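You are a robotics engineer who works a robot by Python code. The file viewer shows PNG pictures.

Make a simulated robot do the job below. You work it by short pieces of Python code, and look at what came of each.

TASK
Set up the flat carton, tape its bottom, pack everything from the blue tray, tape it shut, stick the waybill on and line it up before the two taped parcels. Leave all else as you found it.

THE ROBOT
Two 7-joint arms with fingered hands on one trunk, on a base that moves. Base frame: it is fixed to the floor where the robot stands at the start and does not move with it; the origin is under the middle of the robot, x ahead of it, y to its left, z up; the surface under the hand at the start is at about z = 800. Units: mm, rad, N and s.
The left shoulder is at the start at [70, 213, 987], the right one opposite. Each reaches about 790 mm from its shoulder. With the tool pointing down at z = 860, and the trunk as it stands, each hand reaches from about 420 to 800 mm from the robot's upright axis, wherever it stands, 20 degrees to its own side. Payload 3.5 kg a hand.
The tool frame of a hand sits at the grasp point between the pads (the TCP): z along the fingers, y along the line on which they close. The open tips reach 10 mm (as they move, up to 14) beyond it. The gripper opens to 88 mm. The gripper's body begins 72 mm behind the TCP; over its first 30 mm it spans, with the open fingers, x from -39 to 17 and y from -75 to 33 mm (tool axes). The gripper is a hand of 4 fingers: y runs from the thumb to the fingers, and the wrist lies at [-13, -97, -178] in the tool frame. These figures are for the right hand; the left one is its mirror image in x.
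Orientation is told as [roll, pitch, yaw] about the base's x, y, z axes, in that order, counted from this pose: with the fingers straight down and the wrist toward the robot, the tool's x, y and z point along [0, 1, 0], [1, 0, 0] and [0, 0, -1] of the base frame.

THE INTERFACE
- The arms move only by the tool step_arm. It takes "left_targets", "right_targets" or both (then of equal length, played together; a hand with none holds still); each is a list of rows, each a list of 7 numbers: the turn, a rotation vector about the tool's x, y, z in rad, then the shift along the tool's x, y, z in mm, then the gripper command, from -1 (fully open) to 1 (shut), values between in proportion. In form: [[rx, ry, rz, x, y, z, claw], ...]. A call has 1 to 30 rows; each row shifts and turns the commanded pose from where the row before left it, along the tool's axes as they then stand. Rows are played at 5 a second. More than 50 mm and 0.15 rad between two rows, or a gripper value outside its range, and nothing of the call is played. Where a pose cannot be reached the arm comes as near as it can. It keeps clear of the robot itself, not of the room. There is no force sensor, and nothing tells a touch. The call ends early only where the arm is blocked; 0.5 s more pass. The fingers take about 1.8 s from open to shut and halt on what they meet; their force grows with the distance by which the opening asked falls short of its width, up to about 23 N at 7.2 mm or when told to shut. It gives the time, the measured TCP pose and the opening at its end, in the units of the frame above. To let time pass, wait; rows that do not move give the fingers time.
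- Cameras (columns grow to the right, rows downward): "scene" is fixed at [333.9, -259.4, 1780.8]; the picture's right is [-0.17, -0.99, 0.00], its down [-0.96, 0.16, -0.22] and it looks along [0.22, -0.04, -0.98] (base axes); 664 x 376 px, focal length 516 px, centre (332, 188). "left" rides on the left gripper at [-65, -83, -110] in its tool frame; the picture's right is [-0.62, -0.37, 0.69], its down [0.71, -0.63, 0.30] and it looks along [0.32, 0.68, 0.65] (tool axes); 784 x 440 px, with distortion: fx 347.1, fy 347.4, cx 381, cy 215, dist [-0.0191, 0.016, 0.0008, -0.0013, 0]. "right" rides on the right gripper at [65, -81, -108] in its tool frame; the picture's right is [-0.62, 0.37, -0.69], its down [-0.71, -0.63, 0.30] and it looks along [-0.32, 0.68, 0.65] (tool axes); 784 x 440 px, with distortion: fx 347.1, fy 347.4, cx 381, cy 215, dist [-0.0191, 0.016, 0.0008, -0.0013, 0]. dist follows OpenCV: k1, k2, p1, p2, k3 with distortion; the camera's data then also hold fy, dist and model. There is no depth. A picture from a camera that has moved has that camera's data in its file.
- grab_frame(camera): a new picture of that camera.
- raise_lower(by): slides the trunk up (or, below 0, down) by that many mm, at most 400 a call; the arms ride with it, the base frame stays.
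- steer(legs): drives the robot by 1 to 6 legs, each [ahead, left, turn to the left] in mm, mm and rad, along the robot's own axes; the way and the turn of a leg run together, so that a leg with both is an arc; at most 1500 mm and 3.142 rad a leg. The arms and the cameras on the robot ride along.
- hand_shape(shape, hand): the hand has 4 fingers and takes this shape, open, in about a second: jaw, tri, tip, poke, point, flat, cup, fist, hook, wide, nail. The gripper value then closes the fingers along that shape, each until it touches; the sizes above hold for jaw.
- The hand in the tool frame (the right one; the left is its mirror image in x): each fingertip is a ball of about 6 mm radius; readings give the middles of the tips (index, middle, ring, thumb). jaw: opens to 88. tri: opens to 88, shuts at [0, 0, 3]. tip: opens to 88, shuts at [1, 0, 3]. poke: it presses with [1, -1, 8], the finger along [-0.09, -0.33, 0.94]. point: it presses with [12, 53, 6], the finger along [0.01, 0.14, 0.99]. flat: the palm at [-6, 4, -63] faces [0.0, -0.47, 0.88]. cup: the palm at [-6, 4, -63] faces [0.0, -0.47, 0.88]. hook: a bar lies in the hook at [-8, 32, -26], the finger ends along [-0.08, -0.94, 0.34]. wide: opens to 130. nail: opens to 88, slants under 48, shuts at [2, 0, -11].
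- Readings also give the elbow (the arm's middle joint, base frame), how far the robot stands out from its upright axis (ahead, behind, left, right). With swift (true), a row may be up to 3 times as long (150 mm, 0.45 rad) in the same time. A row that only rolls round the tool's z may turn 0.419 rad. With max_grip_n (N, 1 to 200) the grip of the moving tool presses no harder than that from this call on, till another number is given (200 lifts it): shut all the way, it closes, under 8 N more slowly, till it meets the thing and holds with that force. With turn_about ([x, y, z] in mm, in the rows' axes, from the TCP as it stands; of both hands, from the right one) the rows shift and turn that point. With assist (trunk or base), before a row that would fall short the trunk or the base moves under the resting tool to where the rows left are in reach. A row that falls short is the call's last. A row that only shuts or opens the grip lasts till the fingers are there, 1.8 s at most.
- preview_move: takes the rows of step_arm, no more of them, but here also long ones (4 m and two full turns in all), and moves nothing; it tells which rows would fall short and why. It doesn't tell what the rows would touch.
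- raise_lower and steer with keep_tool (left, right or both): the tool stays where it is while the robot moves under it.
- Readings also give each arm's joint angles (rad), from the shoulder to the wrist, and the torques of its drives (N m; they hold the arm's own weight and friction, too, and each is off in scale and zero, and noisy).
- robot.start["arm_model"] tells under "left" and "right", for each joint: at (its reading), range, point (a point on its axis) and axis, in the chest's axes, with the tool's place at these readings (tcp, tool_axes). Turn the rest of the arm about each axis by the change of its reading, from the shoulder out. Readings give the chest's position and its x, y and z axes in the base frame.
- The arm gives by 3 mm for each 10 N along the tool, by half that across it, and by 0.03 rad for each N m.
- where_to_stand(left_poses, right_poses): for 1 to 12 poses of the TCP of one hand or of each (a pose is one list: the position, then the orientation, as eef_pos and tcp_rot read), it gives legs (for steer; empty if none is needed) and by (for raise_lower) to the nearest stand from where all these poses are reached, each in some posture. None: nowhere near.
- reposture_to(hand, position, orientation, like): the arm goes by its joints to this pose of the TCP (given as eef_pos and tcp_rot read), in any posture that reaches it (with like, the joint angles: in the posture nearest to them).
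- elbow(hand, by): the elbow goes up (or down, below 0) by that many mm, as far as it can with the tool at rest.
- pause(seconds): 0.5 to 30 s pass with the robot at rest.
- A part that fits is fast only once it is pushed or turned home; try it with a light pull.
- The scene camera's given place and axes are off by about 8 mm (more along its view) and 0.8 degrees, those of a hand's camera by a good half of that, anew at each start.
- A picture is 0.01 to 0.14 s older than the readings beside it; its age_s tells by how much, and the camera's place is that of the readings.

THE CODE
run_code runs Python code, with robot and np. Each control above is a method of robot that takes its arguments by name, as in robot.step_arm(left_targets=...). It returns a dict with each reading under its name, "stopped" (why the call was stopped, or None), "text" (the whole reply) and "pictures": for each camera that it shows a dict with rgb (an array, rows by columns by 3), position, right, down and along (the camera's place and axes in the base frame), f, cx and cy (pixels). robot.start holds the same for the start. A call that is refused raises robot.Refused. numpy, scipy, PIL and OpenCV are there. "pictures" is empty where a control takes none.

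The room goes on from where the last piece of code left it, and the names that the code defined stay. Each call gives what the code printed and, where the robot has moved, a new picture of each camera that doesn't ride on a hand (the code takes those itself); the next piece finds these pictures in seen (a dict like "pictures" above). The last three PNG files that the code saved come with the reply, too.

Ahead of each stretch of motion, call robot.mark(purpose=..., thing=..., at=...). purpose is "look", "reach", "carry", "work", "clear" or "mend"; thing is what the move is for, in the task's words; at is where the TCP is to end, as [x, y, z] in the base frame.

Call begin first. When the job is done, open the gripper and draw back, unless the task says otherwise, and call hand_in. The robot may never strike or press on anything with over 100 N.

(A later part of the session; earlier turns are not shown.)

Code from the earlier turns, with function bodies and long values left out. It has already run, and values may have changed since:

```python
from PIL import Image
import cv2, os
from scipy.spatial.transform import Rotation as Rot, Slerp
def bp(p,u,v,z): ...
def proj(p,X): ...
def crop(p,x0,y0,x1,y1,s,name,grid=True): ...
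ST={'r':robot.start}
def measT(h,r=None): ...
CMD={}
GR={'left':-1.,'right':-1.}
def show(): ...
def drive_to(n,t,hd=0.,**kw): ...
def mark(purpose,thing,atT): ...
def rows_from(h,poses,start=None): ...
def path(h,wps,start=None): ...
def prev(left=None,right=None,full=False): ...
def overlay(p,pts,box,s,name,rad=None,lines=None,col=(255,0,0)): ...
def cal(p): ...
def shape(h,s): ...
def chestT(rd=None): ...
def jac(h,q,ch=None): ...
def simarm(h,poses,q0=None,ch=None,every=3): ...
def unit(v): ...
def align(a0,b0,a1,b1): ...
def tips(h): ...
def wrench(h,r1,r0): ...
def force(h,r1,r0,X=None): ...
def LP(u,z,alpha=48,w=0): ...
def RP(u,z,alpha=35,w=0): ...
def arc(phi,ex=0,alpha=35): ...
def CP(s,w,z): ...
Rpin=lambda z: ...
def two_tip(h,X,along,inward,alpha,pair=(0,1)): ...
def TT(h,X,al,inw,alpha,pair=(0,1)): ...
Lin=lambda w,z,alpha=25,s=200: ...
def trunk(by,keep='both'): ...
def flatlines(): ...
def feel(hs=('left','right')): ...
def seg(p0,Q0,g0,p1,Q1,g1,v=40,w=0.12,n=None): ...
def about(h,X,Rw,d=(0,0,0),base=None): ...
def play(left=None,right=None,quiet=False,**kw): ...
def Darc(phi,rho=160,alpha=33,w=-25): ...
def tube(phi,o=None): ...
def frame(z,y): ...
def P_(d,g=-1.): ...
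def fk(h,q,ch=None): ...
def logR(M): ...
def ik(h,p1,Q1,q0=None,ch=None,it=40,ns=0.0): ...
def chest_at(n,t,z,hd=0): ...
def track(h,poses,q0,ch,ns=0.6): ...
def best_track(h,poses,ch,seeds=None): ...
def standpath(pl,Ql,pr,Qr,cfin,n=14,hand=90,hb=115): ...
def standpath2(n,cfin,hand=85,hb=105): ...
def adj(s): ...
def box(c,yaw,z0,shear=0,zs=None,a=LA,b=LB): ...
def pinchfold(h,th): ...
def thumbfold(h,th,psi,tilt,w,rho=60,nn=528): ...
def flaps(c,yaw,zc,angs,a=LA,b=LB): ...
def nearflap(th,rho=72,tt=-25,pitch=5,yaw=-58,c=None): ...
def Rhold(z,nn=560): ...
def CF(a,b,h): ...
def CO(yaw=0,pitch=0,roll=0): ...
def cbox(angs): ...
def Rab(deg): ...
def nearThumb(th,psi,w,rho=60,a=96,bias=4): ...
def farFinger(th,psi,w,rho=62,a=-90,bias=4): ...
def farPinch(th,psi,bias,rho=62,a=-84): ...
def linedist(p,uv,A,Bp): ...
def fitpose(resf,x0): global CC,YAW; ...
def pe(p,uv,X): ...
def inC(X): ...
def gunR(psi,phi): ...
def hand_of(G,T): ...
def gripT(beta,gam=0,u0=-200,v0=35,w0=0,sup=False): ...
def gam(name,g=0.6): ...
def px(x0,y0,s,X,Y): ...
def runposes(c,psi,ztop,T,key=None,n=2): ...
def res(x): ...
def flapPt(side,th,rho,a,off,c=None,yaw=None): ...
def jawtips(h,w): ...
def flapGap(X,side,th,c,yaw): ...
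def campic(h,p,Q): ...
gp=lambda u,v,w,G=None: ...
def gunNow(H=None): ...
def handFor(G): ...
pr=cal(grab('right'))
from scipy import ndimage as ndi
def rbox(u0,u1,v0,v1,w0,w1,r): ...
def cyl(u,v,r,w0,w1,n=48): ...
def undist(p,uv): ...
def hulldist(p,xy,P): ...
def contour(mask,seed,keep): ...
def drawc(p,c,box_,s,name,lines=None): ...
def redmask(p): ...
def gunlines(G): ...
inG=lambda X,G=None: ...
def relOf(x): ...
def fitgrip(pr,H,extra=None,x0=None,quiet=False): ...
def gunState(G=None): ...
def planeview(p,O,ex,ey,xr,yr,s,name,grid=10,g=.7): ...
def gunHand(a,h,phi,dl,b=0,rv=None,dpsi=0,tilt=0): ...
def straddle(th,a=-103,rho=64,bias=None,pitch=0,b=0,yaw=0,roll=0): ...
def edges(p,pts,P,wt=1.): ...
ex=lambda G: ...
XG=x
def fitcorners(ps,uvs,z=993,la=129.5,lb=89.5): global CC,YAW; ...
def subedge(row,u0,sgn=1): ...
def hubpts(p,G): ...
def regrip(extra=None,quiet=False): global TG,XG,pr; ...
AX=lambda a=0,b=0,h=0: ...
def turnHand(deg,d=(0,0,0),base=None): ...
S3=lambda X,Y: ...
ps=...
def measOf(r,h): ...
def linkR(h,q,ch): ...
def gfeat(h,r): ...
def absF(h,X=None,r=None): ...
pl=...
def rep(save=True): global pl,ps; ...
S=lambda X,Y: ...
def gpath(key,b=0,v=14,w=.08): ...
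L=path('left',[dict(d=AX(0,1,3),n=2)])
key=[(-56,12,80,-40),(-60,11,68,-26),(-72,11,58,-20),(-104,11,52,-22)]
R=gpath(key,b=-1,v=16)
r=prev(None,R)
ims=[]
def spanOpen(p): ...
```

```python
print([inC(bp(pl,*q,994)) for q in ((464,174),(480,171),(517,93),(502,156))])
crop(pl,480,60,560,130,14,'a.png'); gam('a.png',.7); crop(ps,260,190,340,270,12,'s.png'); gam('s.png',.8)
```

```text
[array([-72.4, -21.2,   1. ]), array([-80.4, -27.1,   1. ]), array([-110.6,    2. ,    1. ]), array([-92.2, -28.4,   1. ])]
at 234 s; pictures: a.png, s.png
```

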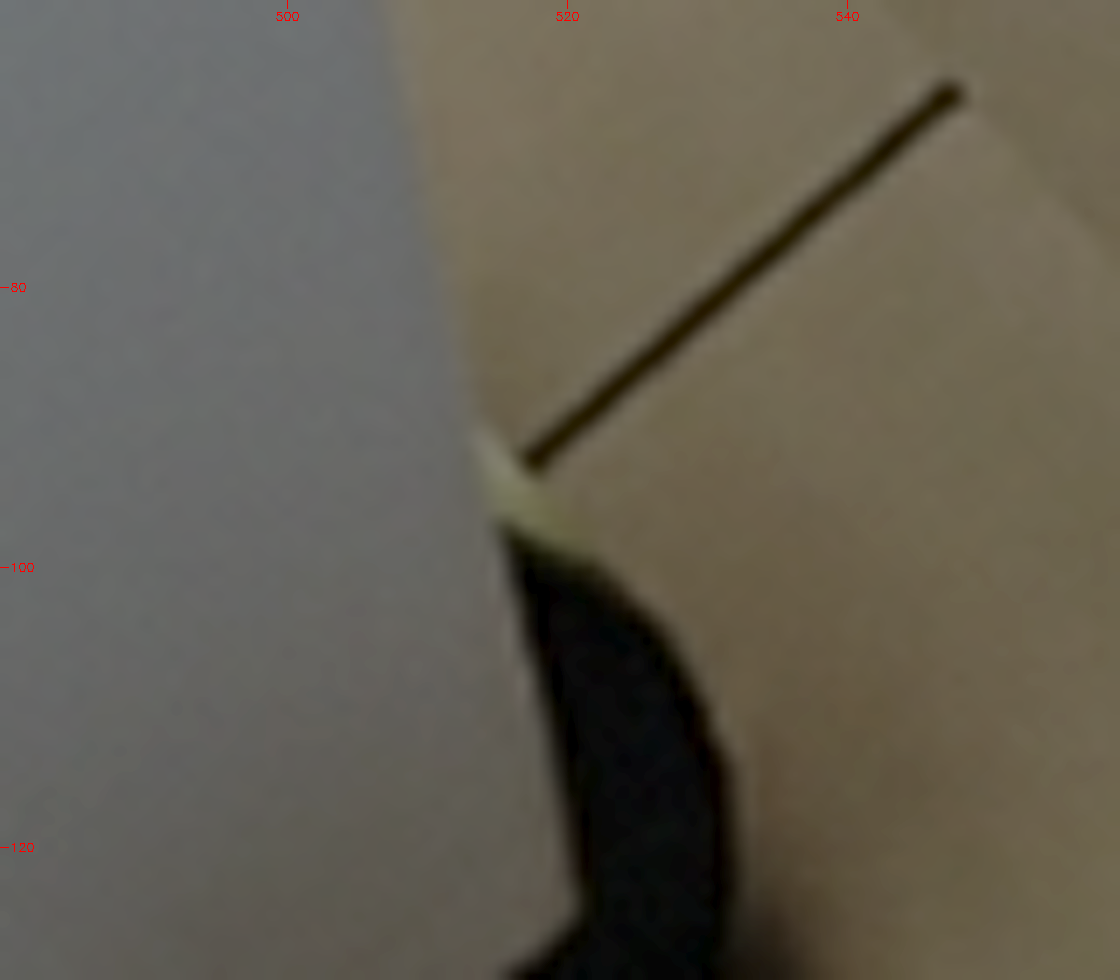

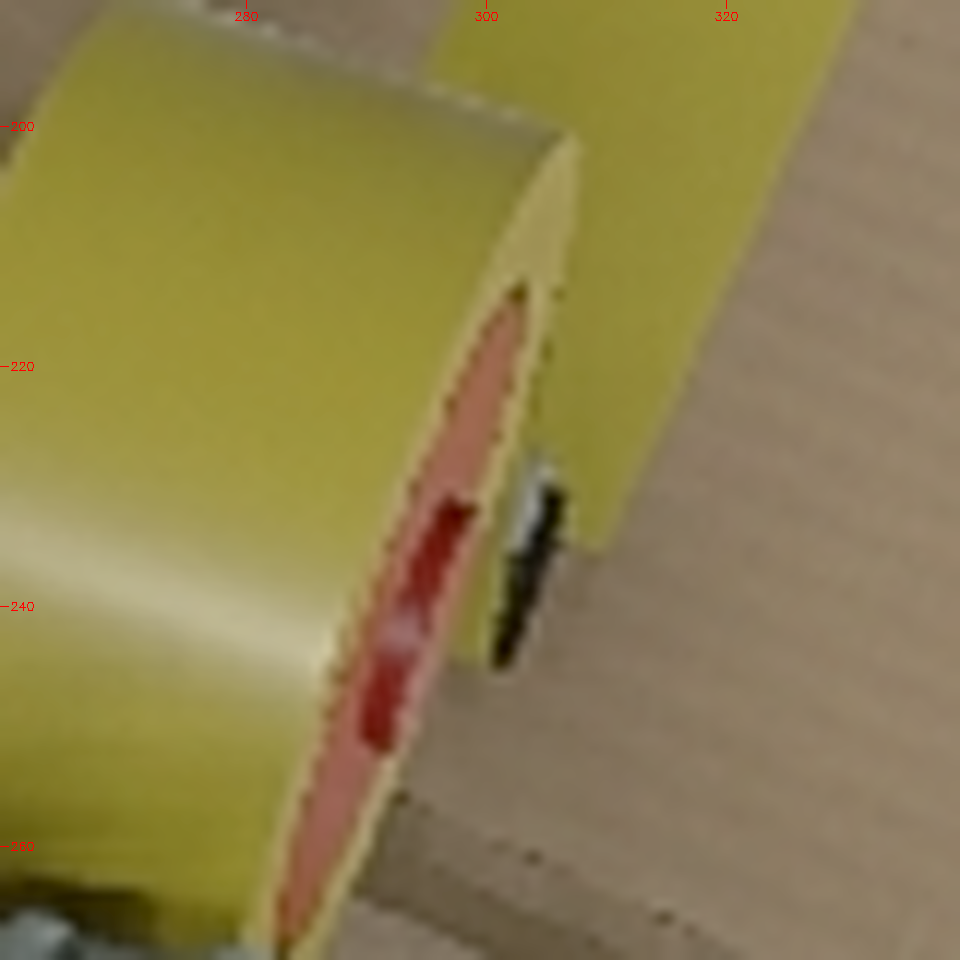

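```python
def tapeEnd(ps,b=21):
    A=np.arange(40,-140,-2.); uv=proj(ps,np.array([CF(a,b,1) for a in A])); c=np.array([cv2.getRectSubPix(ps['rgb'],(1,1),tuple(q))[0,0] for q in uv.astype(float)],float)
    y=(c[:,1]-c[:,2])/(c[:,1]+1)>.42; return A[y].max() if y.any() else None, A[y].min() if y.any() else None
ims=[]
for k in range(3):
    w=turnHand(6,(-1,3 if k<2 else 0,-.8)); play(None,path('right',[dict(**w,n=2)]),quiet=True); XG[2]+=6; TG=relOf(XG); rep(False); te=tapeEnd(ps); print(k,'tape',te)
    crop(pl,400,60,560,200,3,'a.png'); gam('a.png',.7); a_=np.array(Image.open('a.png')); crop(ps,260,200,340,270,6,'a.png'); ims.append(np.vstack([a_,np.array(Image.open('a.png'))]))
    if te[1]<-100: break
Image.fromarray(np.hstack(ims)).save('a.png')
```

```text
grip [-2.4 14.3 -8.1  1.   0.5 -5.1] | roller abh [-98.4  -9.4   9.6] psi -9.7 phi 50.4 tilt -1.0 hub res 0.2
F hand (a,-b,z) [ 2.3  2.6 -1. ] left [ -0.6   0.7 -12.6]
0 tape (np.float64(22.0), np.float64(-110.0))
at 235 s; pictures: scene, a.png
```

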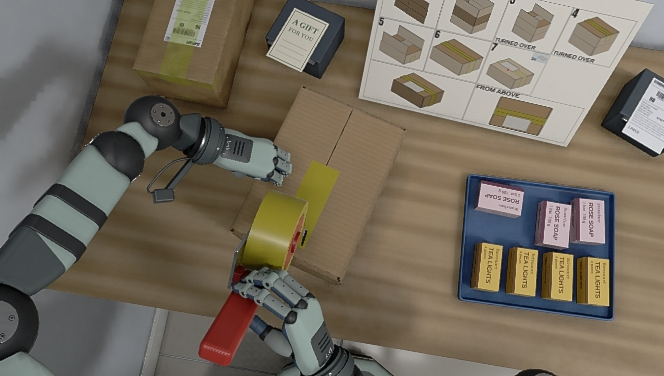

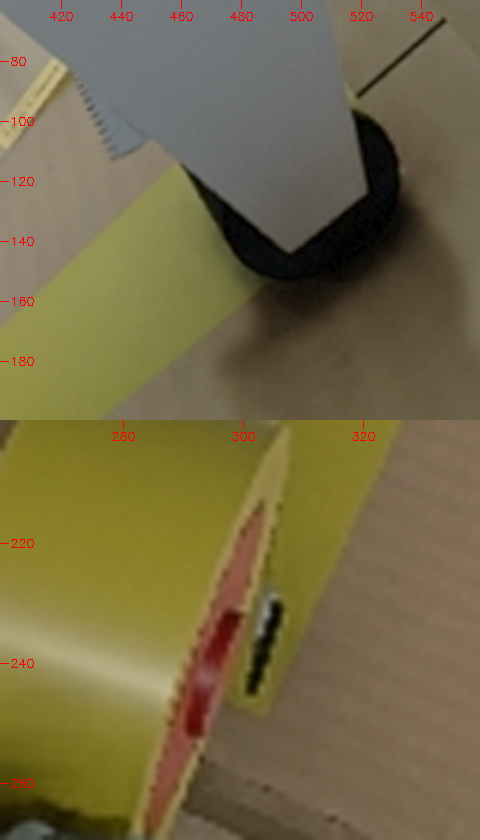

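```python
XG[0]=-1; XG[1]=12; XG[3]=1; XG[4]=1; XG[5]=-3.5
keyA=[(-124,10,54,2)]
keyB=[(-125,10.5,35,-3),(-126,10.5,12,-2),(-130,10.5,-12,10),(-136,6,-30,22),(-139,-5,-34,27),(-139,-55,-34,27)]
RA=gpath(keyA,b=-3); RB=path('right',[dict(**gunHand(k[0],k[1],k[2],k[3],b=-3),v=25,w=.11) for k in keyB],start=RA[-1])
print(len(RA),len(RB)); q=simarm('right',RA+RB,every=4)
r=prev(None,(RA+RB)[:30])
```

```text
3 18
0 e 0.0 q [0.82, 0.08, 1.54, 2.22, -1.13, 0.63, -2.3] elb [ 315.4 -403.2 1012. ] wr [ 275.1 -171.8 1129.5]
4 e 0.0 q [0.71, -0.02, 1.44, 2.2, -1.26, 0.49, -2.54] elb [ 288.2 -373.1  988.8] wr [ 238.  -154.1 1109.8]
8 e 0.0 q [0.69, 0.04, 1.21, 2.05, -1.22, 0.09, -2.65] elb [ 280.6 -393.5  980.6] wr [ 217.2 -148.8 1027.7]
12 e 0.0 q [0.64, 0.05, 1.07, 1.76, -1.23, -0.24, -2.66] elb [ 264.  -396.1  968.4] wr [ 213.5 -146.7  937.3]
16 e 0.0 q [0.48, -0.01, 1.08, 1.29, -1.29, -0.56, -2.49] elb [ 224.1 -379.1  947.2] wr [ 228.2 -148.2  844. ]
20 e 0.0 q [0.1, -0.29, 1.78, 0.5, -1.07, -1.42, -2.33] elb [ 133.1 -295.4  941.7] wr [ 236.  -148.7  745.3]
right hand would fall short: row 4, 5, 6, 7, 8, 9, 10, 11, 12, 13, 14, 15, 16, 17, 18, 19, 20, 21 (row 4: the arm would meet the robot's body; short by 16.0 mm and 0.105 rad; another posture of the arm reaches the last pose; with assist the robot looks for a place from which the rows are in reach)
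right fingertips at the last pose, as now bent (base frame): [[272.0, -73.0, 868.0], [281.0, -85.0, 869.0], [290.0, -96.0, 868.0], [275.0, -76.0, 840.0]]
at 235 s; pictures: scene
```

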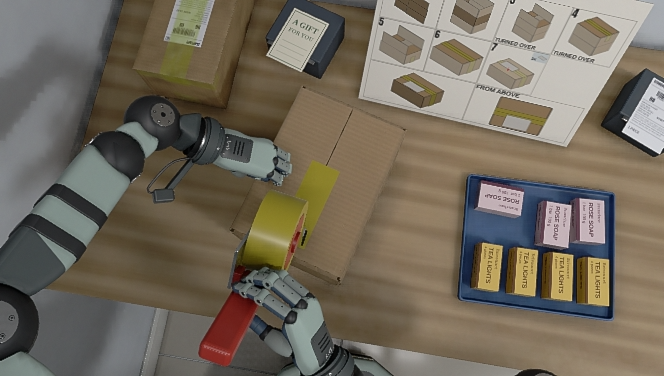

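```python
import io,contextlib
def prevShift(h,poses,dbase,every=2):
    """preview poses as if base/trunk had moved by dbase"""
    d=np.array(dbase,float); P=[(p-d,Q,g) for p,Q,g in poses]; first=path(h,[dict(p=P[0][0],R=P[0][1],v=48,w=.14)])
    P=first+P[1::every]+P[-1:]
    with contextlib.redirect_stdout(io.StringIO()): r=robot.preview_move(**{h+'_targets':rows_from(h,P[:30])})
    t=r['text'].split('\n')[0]; return len(first),len(P),t[:170]
for db in ((-60,0,-70),(-90,0,-70),(-60,40,-70),(-90,40,-70),(-120,0,-70),(-120,40,-70)):
    print(db,prevShift('right',[CMD['right']+(1,)]+RA+RB,db),prevShift('left',[CMD['left']+(GR['left'],)],db)[2][:60])
```

```text
(-60, 0, -70) (2, 14, 'every row is in reach') every row is in reach
(-90, 0, -70) (3, 15, 'every row is in reach') left hand would fall short: row 3 (row 3: the arm is stretch
(-60, 40, -70) (3, 15, 'every row is in reach') every row is in reach
(-90, 40, -70) (3, 15, 'every row is in reach') every row is in reach
(-120, 0, -70) (3, 15, 'every row is in reach') left hand would fall short: row 3 (row 3: the arm is stretch
(-120, 40, -70) (4, 16, 'every row is in reach') left hand would fall short: row 4 (row 4: the arm is stretch
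at 235 s; pictures: scene
```

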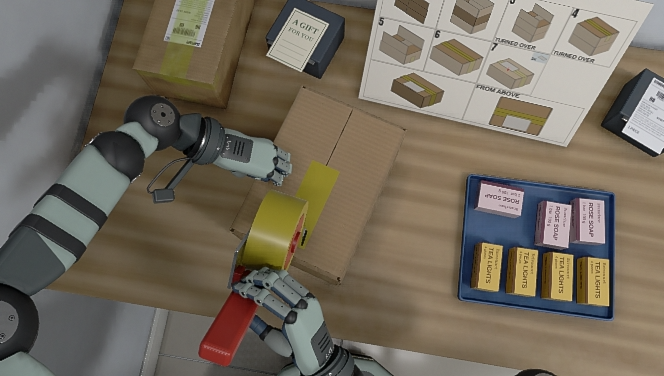

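```python
far=[(w['p'],w['R'],1) for w in [gunHand(165,20,80,-18,b=-3),gunHand(150,-50,78,-18,b=-3),gunHand(146,-50,78,10,b=-3),gunHand(146,-50,78,38,b=-3),gunHand(146,-10,74,38,b=-3)]]
def prevLong(h,poses,dbase):
    d=np.array(dbase,float); P=[(p-d,Q,g) for p,Q,g in poses]
    return robot.preview_move(**{h+'_targets':rows_from(h,P)})['text'].split('\n')[0][:130]
for db in ((-60,20,0),(-45,40,0),(-45,40,-40),(-30,50,0),(-45,60,0)):
    print(db,'near:',prevShift('right',[CMD['right']+(1,)]+RA+RB,db)[2][:110],'| far:',prevLong('right',far,db))
```

```text
(-60, 20, 0) near: every row is in reach | far: right hand would fall short: row 1 (row 1: the arm is stretched; short by 5.0 mm and 0.0 rad; another posture of the arm reaches t
(-45, 40, 0) near: every row is in reach | far: every row is in reach
(-45, 40, -40) near: every row is in reach | far: every row is in reach
(-30, 50, 0) near: every row is in reach | far: every row is in reach
(-45, 60, 0) near: every row is in reach | far: every row is in reach
at 235 s; pictures: scene
```

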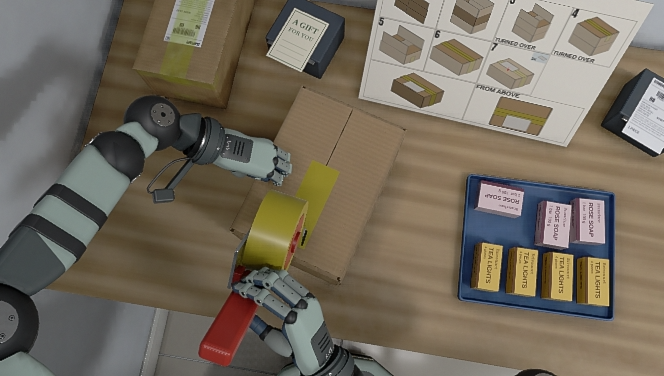

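```python
mark('work','lay tape down the near wall (make room for the wrist)',RB[-1][0])
old=dict(CMD); m0={h:measT(h) for h in CMD}
r=drive_to(-18,-155,keep_tool='both'); print([l for l in r['text'].split('\n') if l.split(':')[0] not in robot.start and 'joints allow' not in l])
CMD.update(old); show(); rep()
```

```text
[]
left [ 583.4   -5.3 1005. ] rpy [  0.5 -14.1 -90.1] w 6.9 jaw elb [ 320.3  183.  1258.6]  err [-0.1 -2.4  6. ] [-0.1 -0.5  0.3]
right [ 404.8  -26.3 1180.4] rpy [ 78.4 -49.6 -12.3] w 12.2 jaw elb [ 290.5 -446.8 1054.6]  err [ 0.4 -2.2  2.5] [-0.3 -1.3  0.3]
t 237.1 base [-16.596, -151.856, -0.001] chest z 1213.7 stopped None
grip [-1.9 13.7 -8.7 -0.5  1.9 -3.1] | roller abh [-98.8  -6.   12.2] psi -10.5 phi 50.6 tilt -0.9 hub res 0.3
F hand (a,-b,z) [-1.2 -3.4 -0.6] left [ -0.5   0.7 -12.4]
at 237 s; pictures: scene, l.png
```

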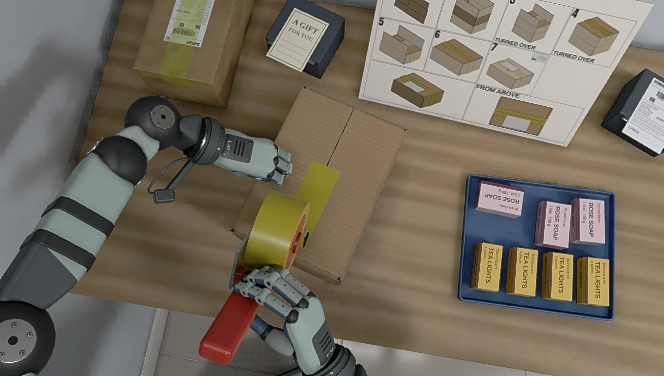

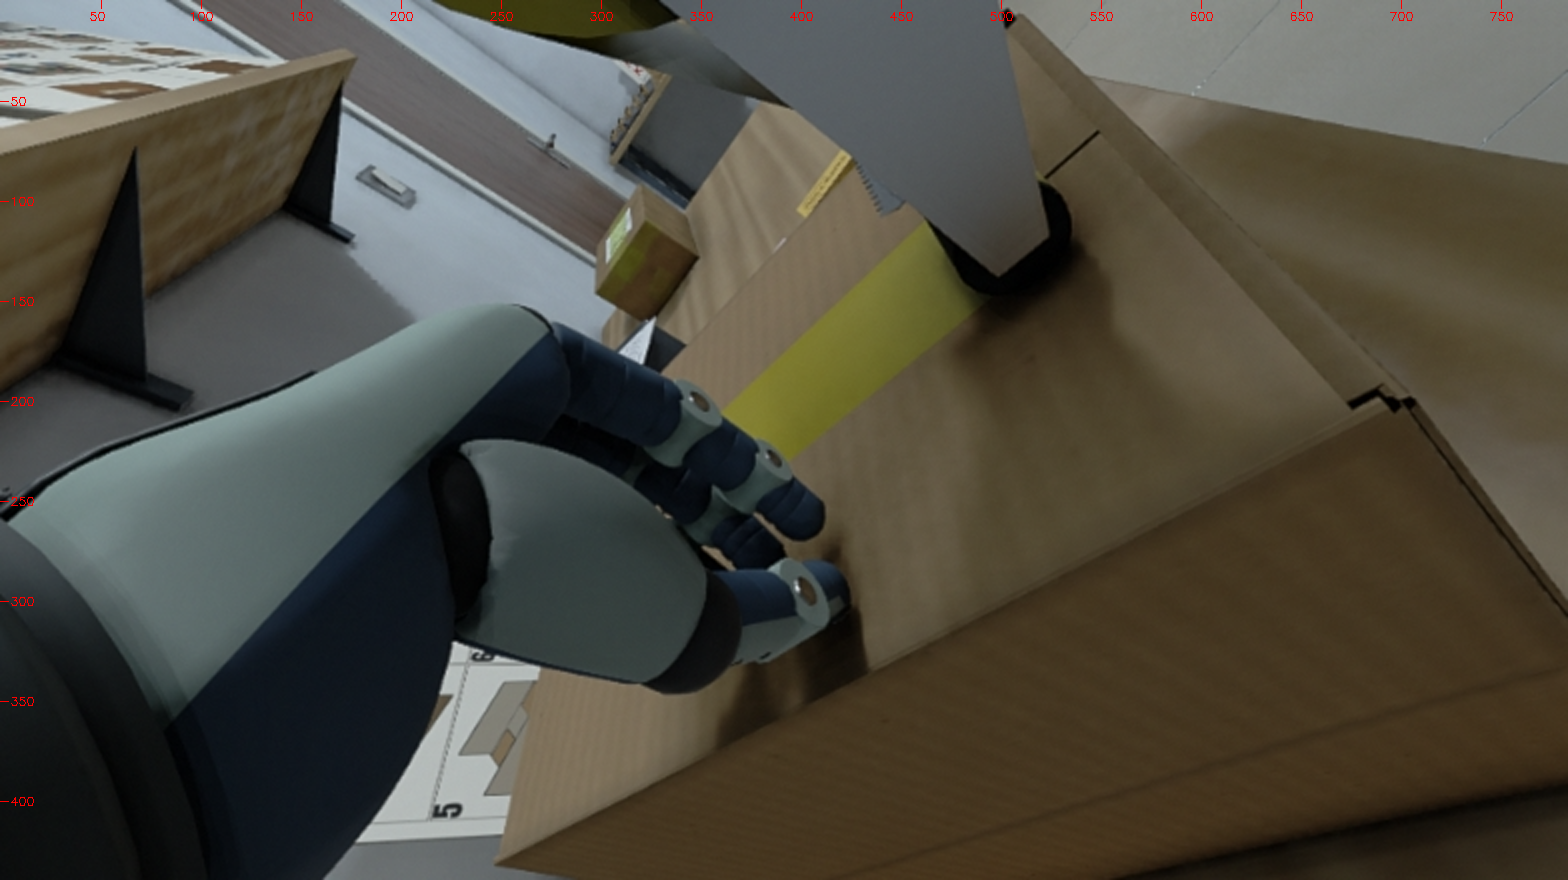

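```python
XG[0]=-1; XG[1]=13; XG[3]=0.5
RA=gpath([(-121,9.5,54,3)],b=-3)
RB=path('right',[dict(**gunHand(k[0],k[1],k[2],k[3],b=-3),v=25,w=.11) for k in [(-121,10.5,35,-3),(-122,11,5,-2)]],start=RA[-1])
r=prev(None,RA+RB)
if 'every row is in reach' in r:
    mark('work','lay tape to the near edge',RB[-1][0]); play(path('left',[dict(d=(0,0,-2.5),n=2)]),RA+RA[-1:]+RB); XG[2]=-2; TG=relOf(XG); rep(); print(tapeEnd(ps))
```

```text
every row is in reach
right fingertips at the last pose, as now bent (base frame): [[282.0, -80.0, 1068.0], [291.0, -92.0, 1066.0], [298.0, -104.0, 1064.0], [278.0, -79.0, 1039.0]]
left [ 584.1   -4.8 1005.4] rpy [  0.5 -14.1 -90.1] w 5.6 jaw elb [ 318.1  180.8 1256.3]  err [ 0.6 -1.9  8.9] [-0.1 -0.5  0.3]
right [ 297.7    9.6 1052.9] rpy [135.7 -89.6 -73.2] w 10.8 jaw elb [ 243.5 -414.1  986.9]  err [ 5.3 -3.7 -0.9] [-0.4 -1.2  0.6]
t 240.3 base [-16.469, -151.918, -0.001] chest z 1213.3 stopped None
grip [-27.9  19.1 -43.   -8.8  -0.6  -2.9] | roller abh [-206.3   14.8 -105.7] psi 1.2 phi 50.1 tilt 16.3 hub res 2.4
F hand (a,-b,z) [-0.2 -1.6  6.3] left [ 1.8 -0.  -5.6]
(np.float64(22.0), np.float64(-134.0))
at 240 s; pictures: scene, l.png
```

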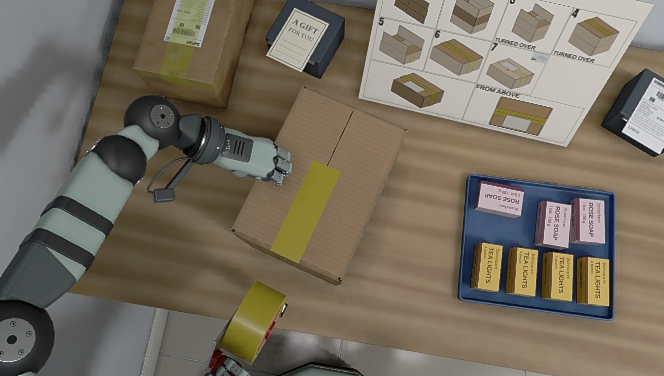

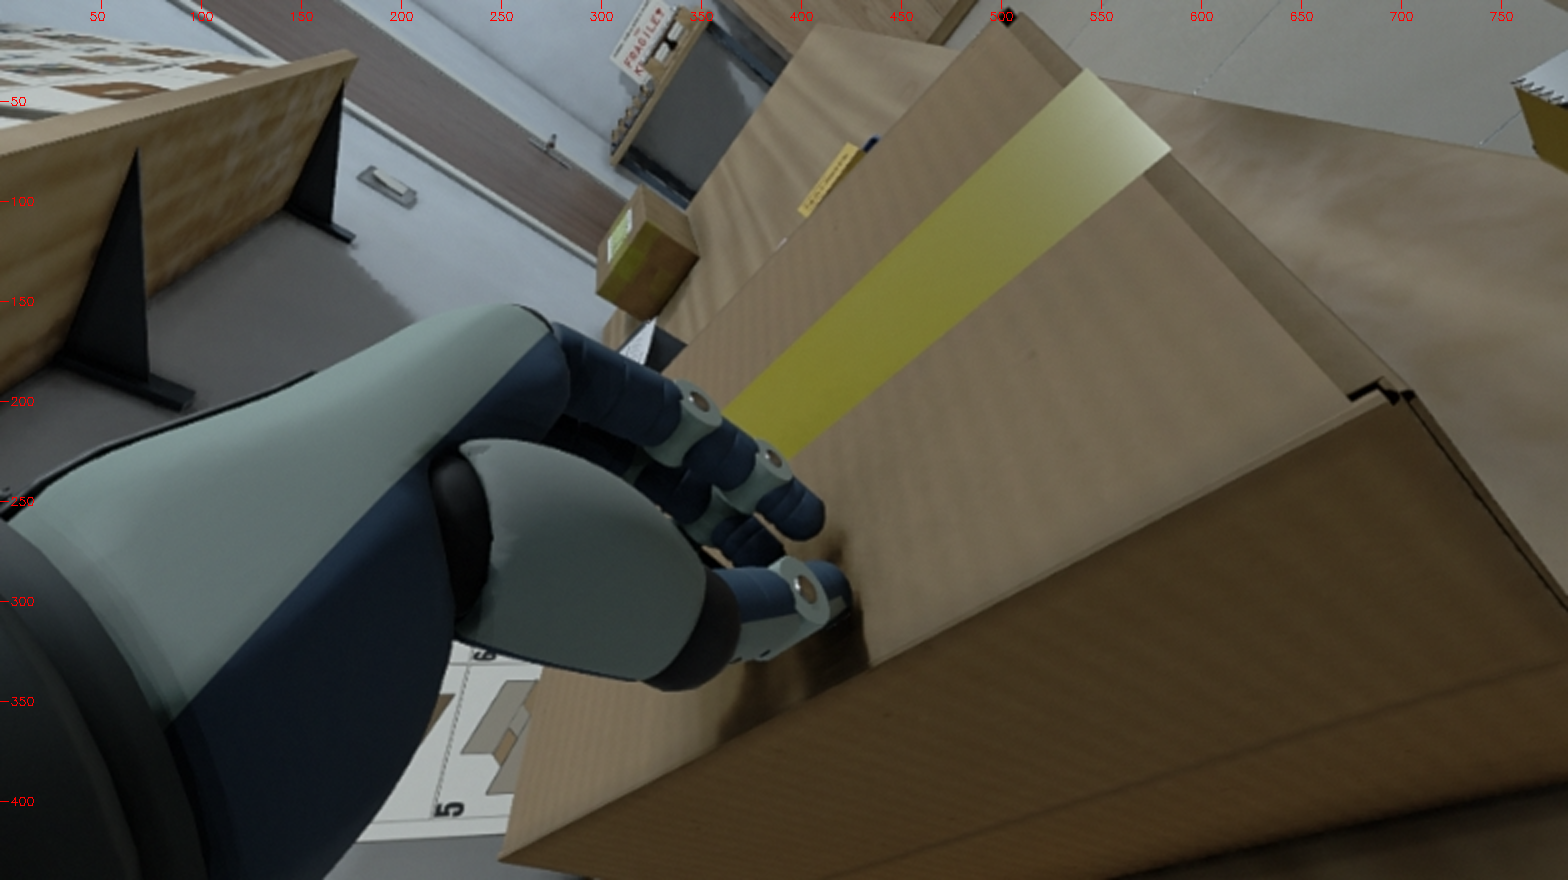

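```python
print(ST['r']['right_fingertips'])
crop(ps,190,200,400,376,5,'s.png'); gam('s.png',.7); overlay(pr,None,(0,0,784,440),2,'r.png',lines=gunlines(gunNow()))
```

```text
[[4.1, 14.6, 3.7], [-9.0, 4.3, -0.5], [-22.8, 1.7, -1.6], [17.4, -10.0, -0.7]]
at 240 s; pictures: s.png, r.png
```

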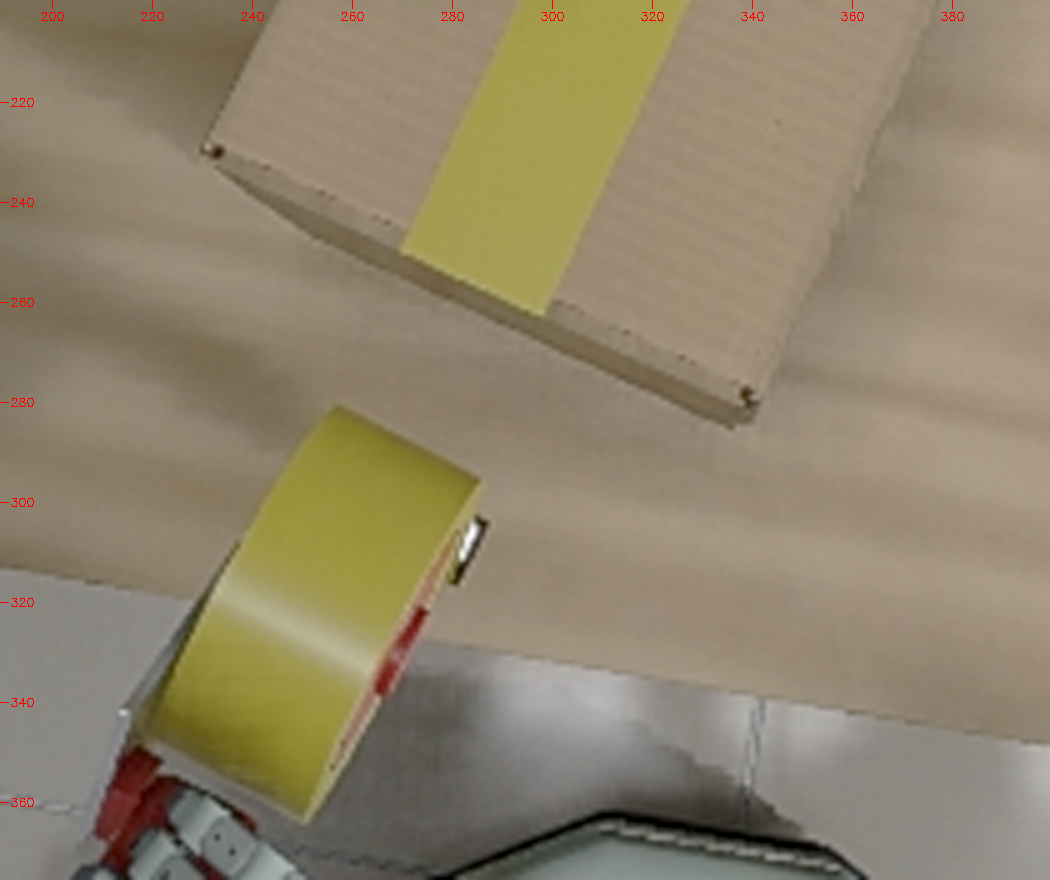

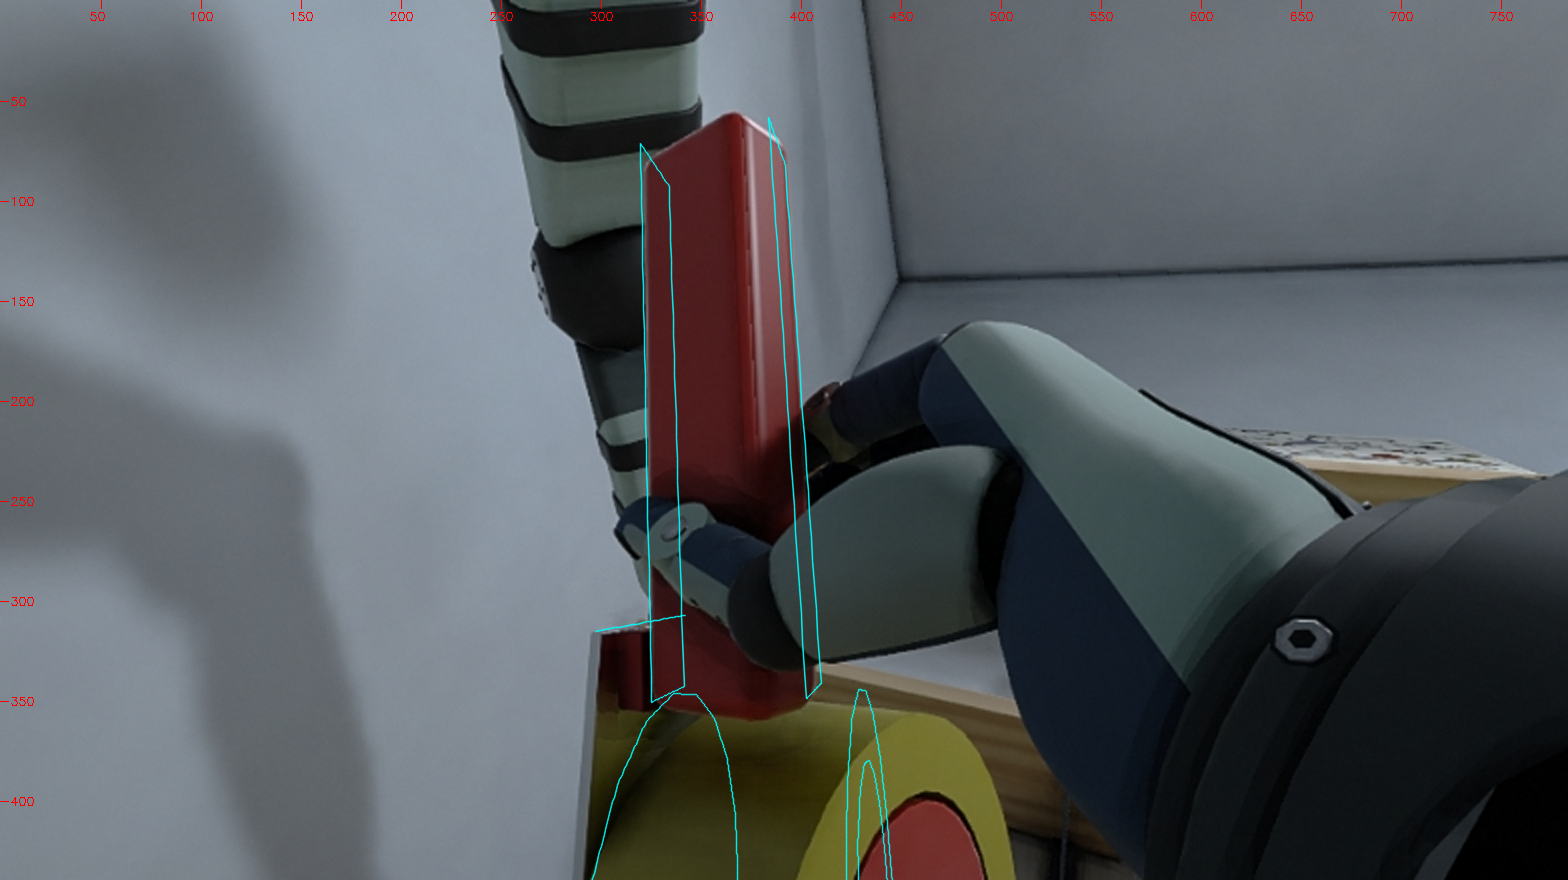

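```python
def hubpts(p,G):
    m=redmask(p); lab,n=ndi.label(m); yy,xx=np.nonzero(m); sel=(yy>365)&(xx>415)
    if sel.sum()<50: return np.zeros((0,2))
    k=np.bincount(lab[yy[sel],xx[sel]]).argmax(); out=[]; rows=np.nonzero((lab==k).any(1))[0]
    for v in rows[(rows>345)][6:-2:4]:
        u=np.nonzero(lab[v]==k)[0].min(); out.append((u-.5,v))
    return np.array(out)
XG=np.array([-2,12,-43,-4,1,-3.]); TG=relOf(XG); regrip()
overlay(pr,None,(0,0,784,440),2,'r.png',lines=gunlines(gunNow()))
XG=np.array([-1,12,-18,3,0,-3.])
key=[dict(**gunHand(-185,0,60,-30,b=10),v=25,w=.1),dict(**gunHand(-120,45,76,-20,b=30),v=30,w=.1),dict(**gunHand(120,40,80,-18,b=25),v=32),dict(**gunHand(165,15,80,-18,b=8,tilt=2),v=20),dict(**gunHand(160,-48,80,-18,b=-4,tilt=2),v=18)]
R=path('right',key); print(len(R)); r=prev(None,R[:30])
```

```text
grip [ -2.3   8.4 -45.5  -6.8  -0.9  -2.7] | roller abh [-207.2    0.8 -109.3] psi -19.3 phi 47.2 tilt -1.7 hub res 0.4
26
every row is in reach
right fingertips at the last pose, as now bent (base frame): [[684.0, -360.0, 1172.0], [677.0, -364.0, 1156.0], [680.0, -370.0, 1143.0], [659.0, -346.0, 1172.0]]
at 240 s; pictures: scene, r.png
```

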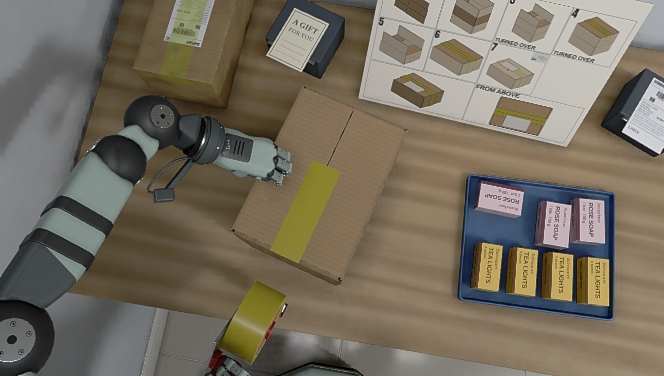

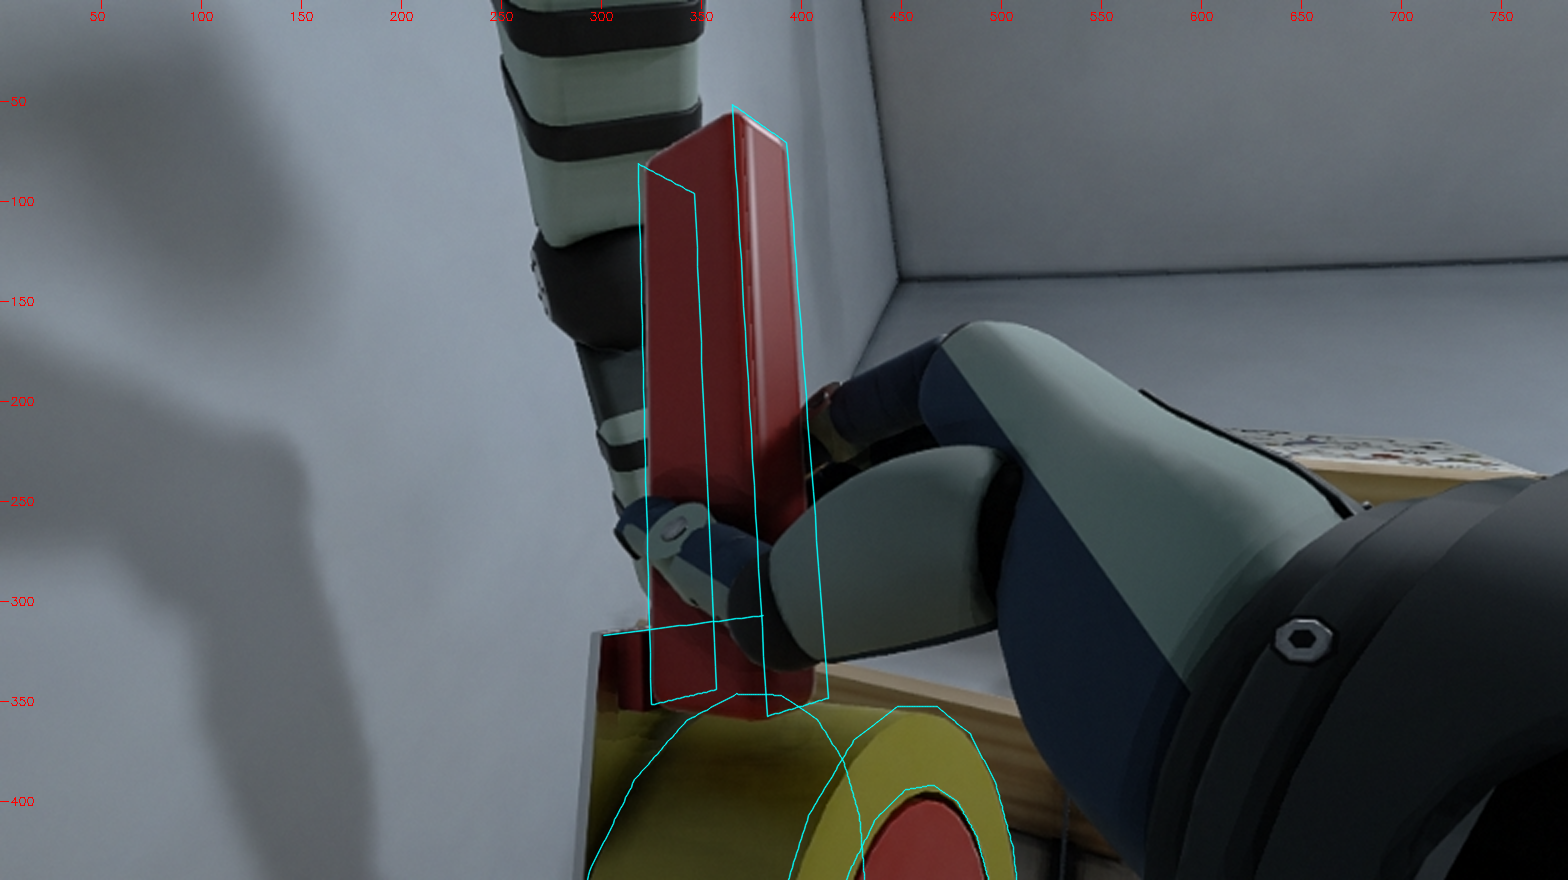

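```python
key[3]=dict(**gunHand(165,28,80,-20,b=0,tilt=2),v=20)
R=path('right',key[:4]); mark('mend','tape gun to the far wall for a full strip',R[-1][0])
play(None,R); XG[2]=-20; TG=relOf(XG); rep(False); overlay(ps,None,(280,0,460,160),6,'s.png',lines=gunlines(gunNow())+[[CF(131,0,0),CF(-131,0,0)]]); print(ST['r']['right_fingertips'])
```

```text
left [ 586.1   -4.1 1006.7] rpy [  0.5 -14.1 -90.1] w 6.3 jaw elb [ 320.8  181.8 1255.9]  err [ 2.5 -1.2 10.2] [-0.1 -0.5  0.3]
right [ 754.4 -123.9 1237.7] rpy [ 80.  -32.9 -14.8] w 12.9 jaw elb [ 347.6 -395.6 1186.2]  err [ 0.6 -1.3 10.3] [-0.2 -1.5  0.2]
t 245.8 base [-16.469, -151.918, -0.001] chest z 1213.3 stopped None
grip [ -1.   13.  -24.7  -0.3  -1.5  -5. ] | roller abh [152.3  -6.2  40.3] psi -15.2 phi 83.1 tilt -3.4 hub res 0.3
F hand (a,-b,z) [1.3 1.3 5.9] left [ 2.4  0.5 -5.4]
[[5.7, 15.4, 5.4], [-7.4, 9.9, 0.8], [-21.9, 3.9, -1.5], [10.0, -14.0, 1.6]]
at 246 s; pictures: scene, s.png
```

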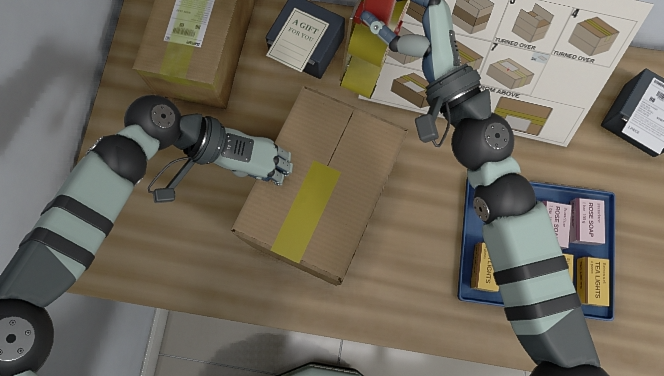

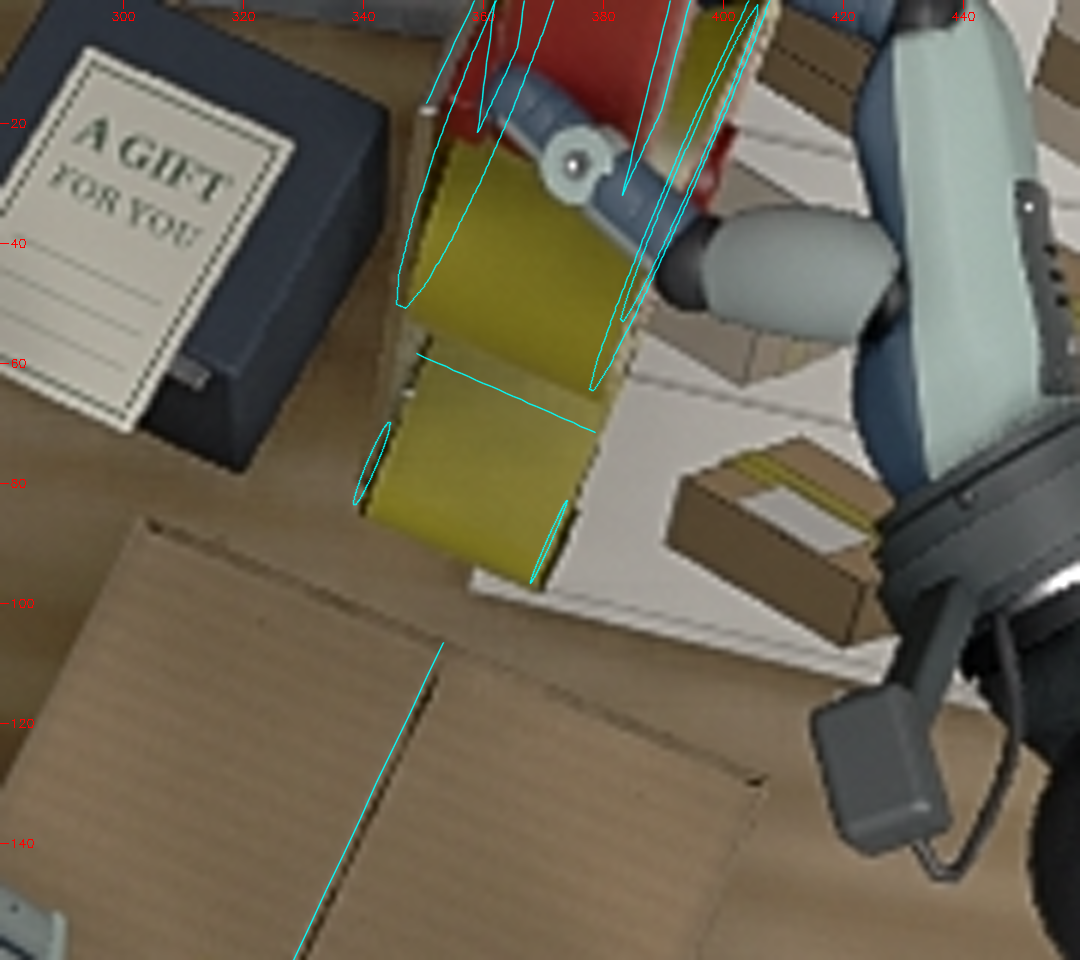

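```python
for h,e,er in(('left',(-.1,-2.4,6.),(-.1,-.5,.3)),('right',(.4,-2.2,2.5),(-.3,-1.3,.3))):
    po,Qo=old[h]; pm=po+e; Qm=Rot.from_rotvec(np.radians(er)).as_matrix()@Qo; pc,Qc=CMD[h]
    CMD[h]=(pm+Qm@(Qo.T@(pc-po)),Qm@Qo.T@Qc)
show()
S=lambda X,Y:px(280,0,6,X,Y)
fitcorners(ps,[S(150,526),S(757,780),None,(232.2,230.2)])
print([inC(bp(ps,*S(*q),1030)) for q in ((365,515),(535,587))], inC(gunNow()[0]))
```

```text
left [ 586.1   -4.1 1006.7] rpy [  0.5 -14.1 -90.1] w 6.3 jaw elb [ 320.8  181.8 1255.9]  err [2.6 1.2 4.2] [0. 0. 0.]
right [ 754.4 -123.9 1237.7] rpy [ 80.  -32.9 -14.8] w 12.9 jaw elb [ 347.6 -395.6 1186.2]  err [ 0.9 -1.2 -0.6] [ 0.1 -0.2 -0.1]
t 245.8 base [-16.469, -151.918, -0.001] chest z 1213.3 stopped None
CC [598.5 -80.1 993. ] YAW -105.3 res [ 0.5  0.4 -0.2 -0.4 -0.3 -0. ]
[array([140.3, -30.6,  37. ]), array([140.1,  17.5,  37. ])] [152.2  -9.   40.3]
at 246 s; pictures: none, as the robot has not moved
```

```python
L=path('left',[dict(d=(0,0,-6),n=3)])
k1=dict(**gunHand(152,-50,82,-24,b=-2,tilt=3.4),v=20); XGs=XG.copy()
XG[3]=5; XG[0]=0
ks=[dict(**gunHand(144,-51,80,dl,b=-3,tilt=3.4),n=n) for dl,n in((-5,3),(15,3),(33,3))]
R=path('right',[k1]+ks); r=prev(None,R)
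if 'every row is in reach' in r:
    mark('work','press the tape end onto the far wall',R[-1][0]); play(L,R); XG[2]=30; TG=relOf(XG); rep(False); print(ST['r']['right_fingertips'])
    overlay(pr,None,(0,0,784,440),2,'r.png',lines=gunlines(gunNow())); crop(ps,280,0,460,160,6,'s.png')
```

```text
every row is in reach
right fingertips at the last pose, as now bent (base frame): [[674.0, -365.0, 1146.0], [663.0, -365.0, 1138.0], [652.0, -362.0, 1127.0], [653.0, -352.0, 1162.0]]
left [ 585.2   -5.6 1007.2] rpy [  0.8 -14.  -90.2] w 5.5 jaw elb [ 319.   183.9 1257. ]  err [ 1.8 -0.3 10.7] [ 0.1 -0.3  0. ]
right [ 740.1 -127.8 1149.7] rpy [ 80.   19.3 -18.2] w 14.1 jaw elb [ 349.  -406.2 1192.2]  err [ 0.2 -2.1  0.7] [-0.8 -2.1 -0.6]
t 249.1 base [-16.374, -151.885, -0.001] chest z 1212.4 stopped None
grip [ 0.9 16.7 28.1 10.2  2.4 -3.5] | roller abh [138.7 -10.  -55.7] psi -17.6 phi 82.6 tilt -6.7 hub res 0.0
F hand (a,-b,z) [-12.5  -2.9   5.5] left [  3.4   0.6 -17.5]
[[5.2, 9.4, 2.7], [-9.8, 15.8, 0.8], [-23.0, 21.2, 2.0], [-7.5, -17.8, 1.9]]
at 249 s; pictures: scene, r.png, s.png
```

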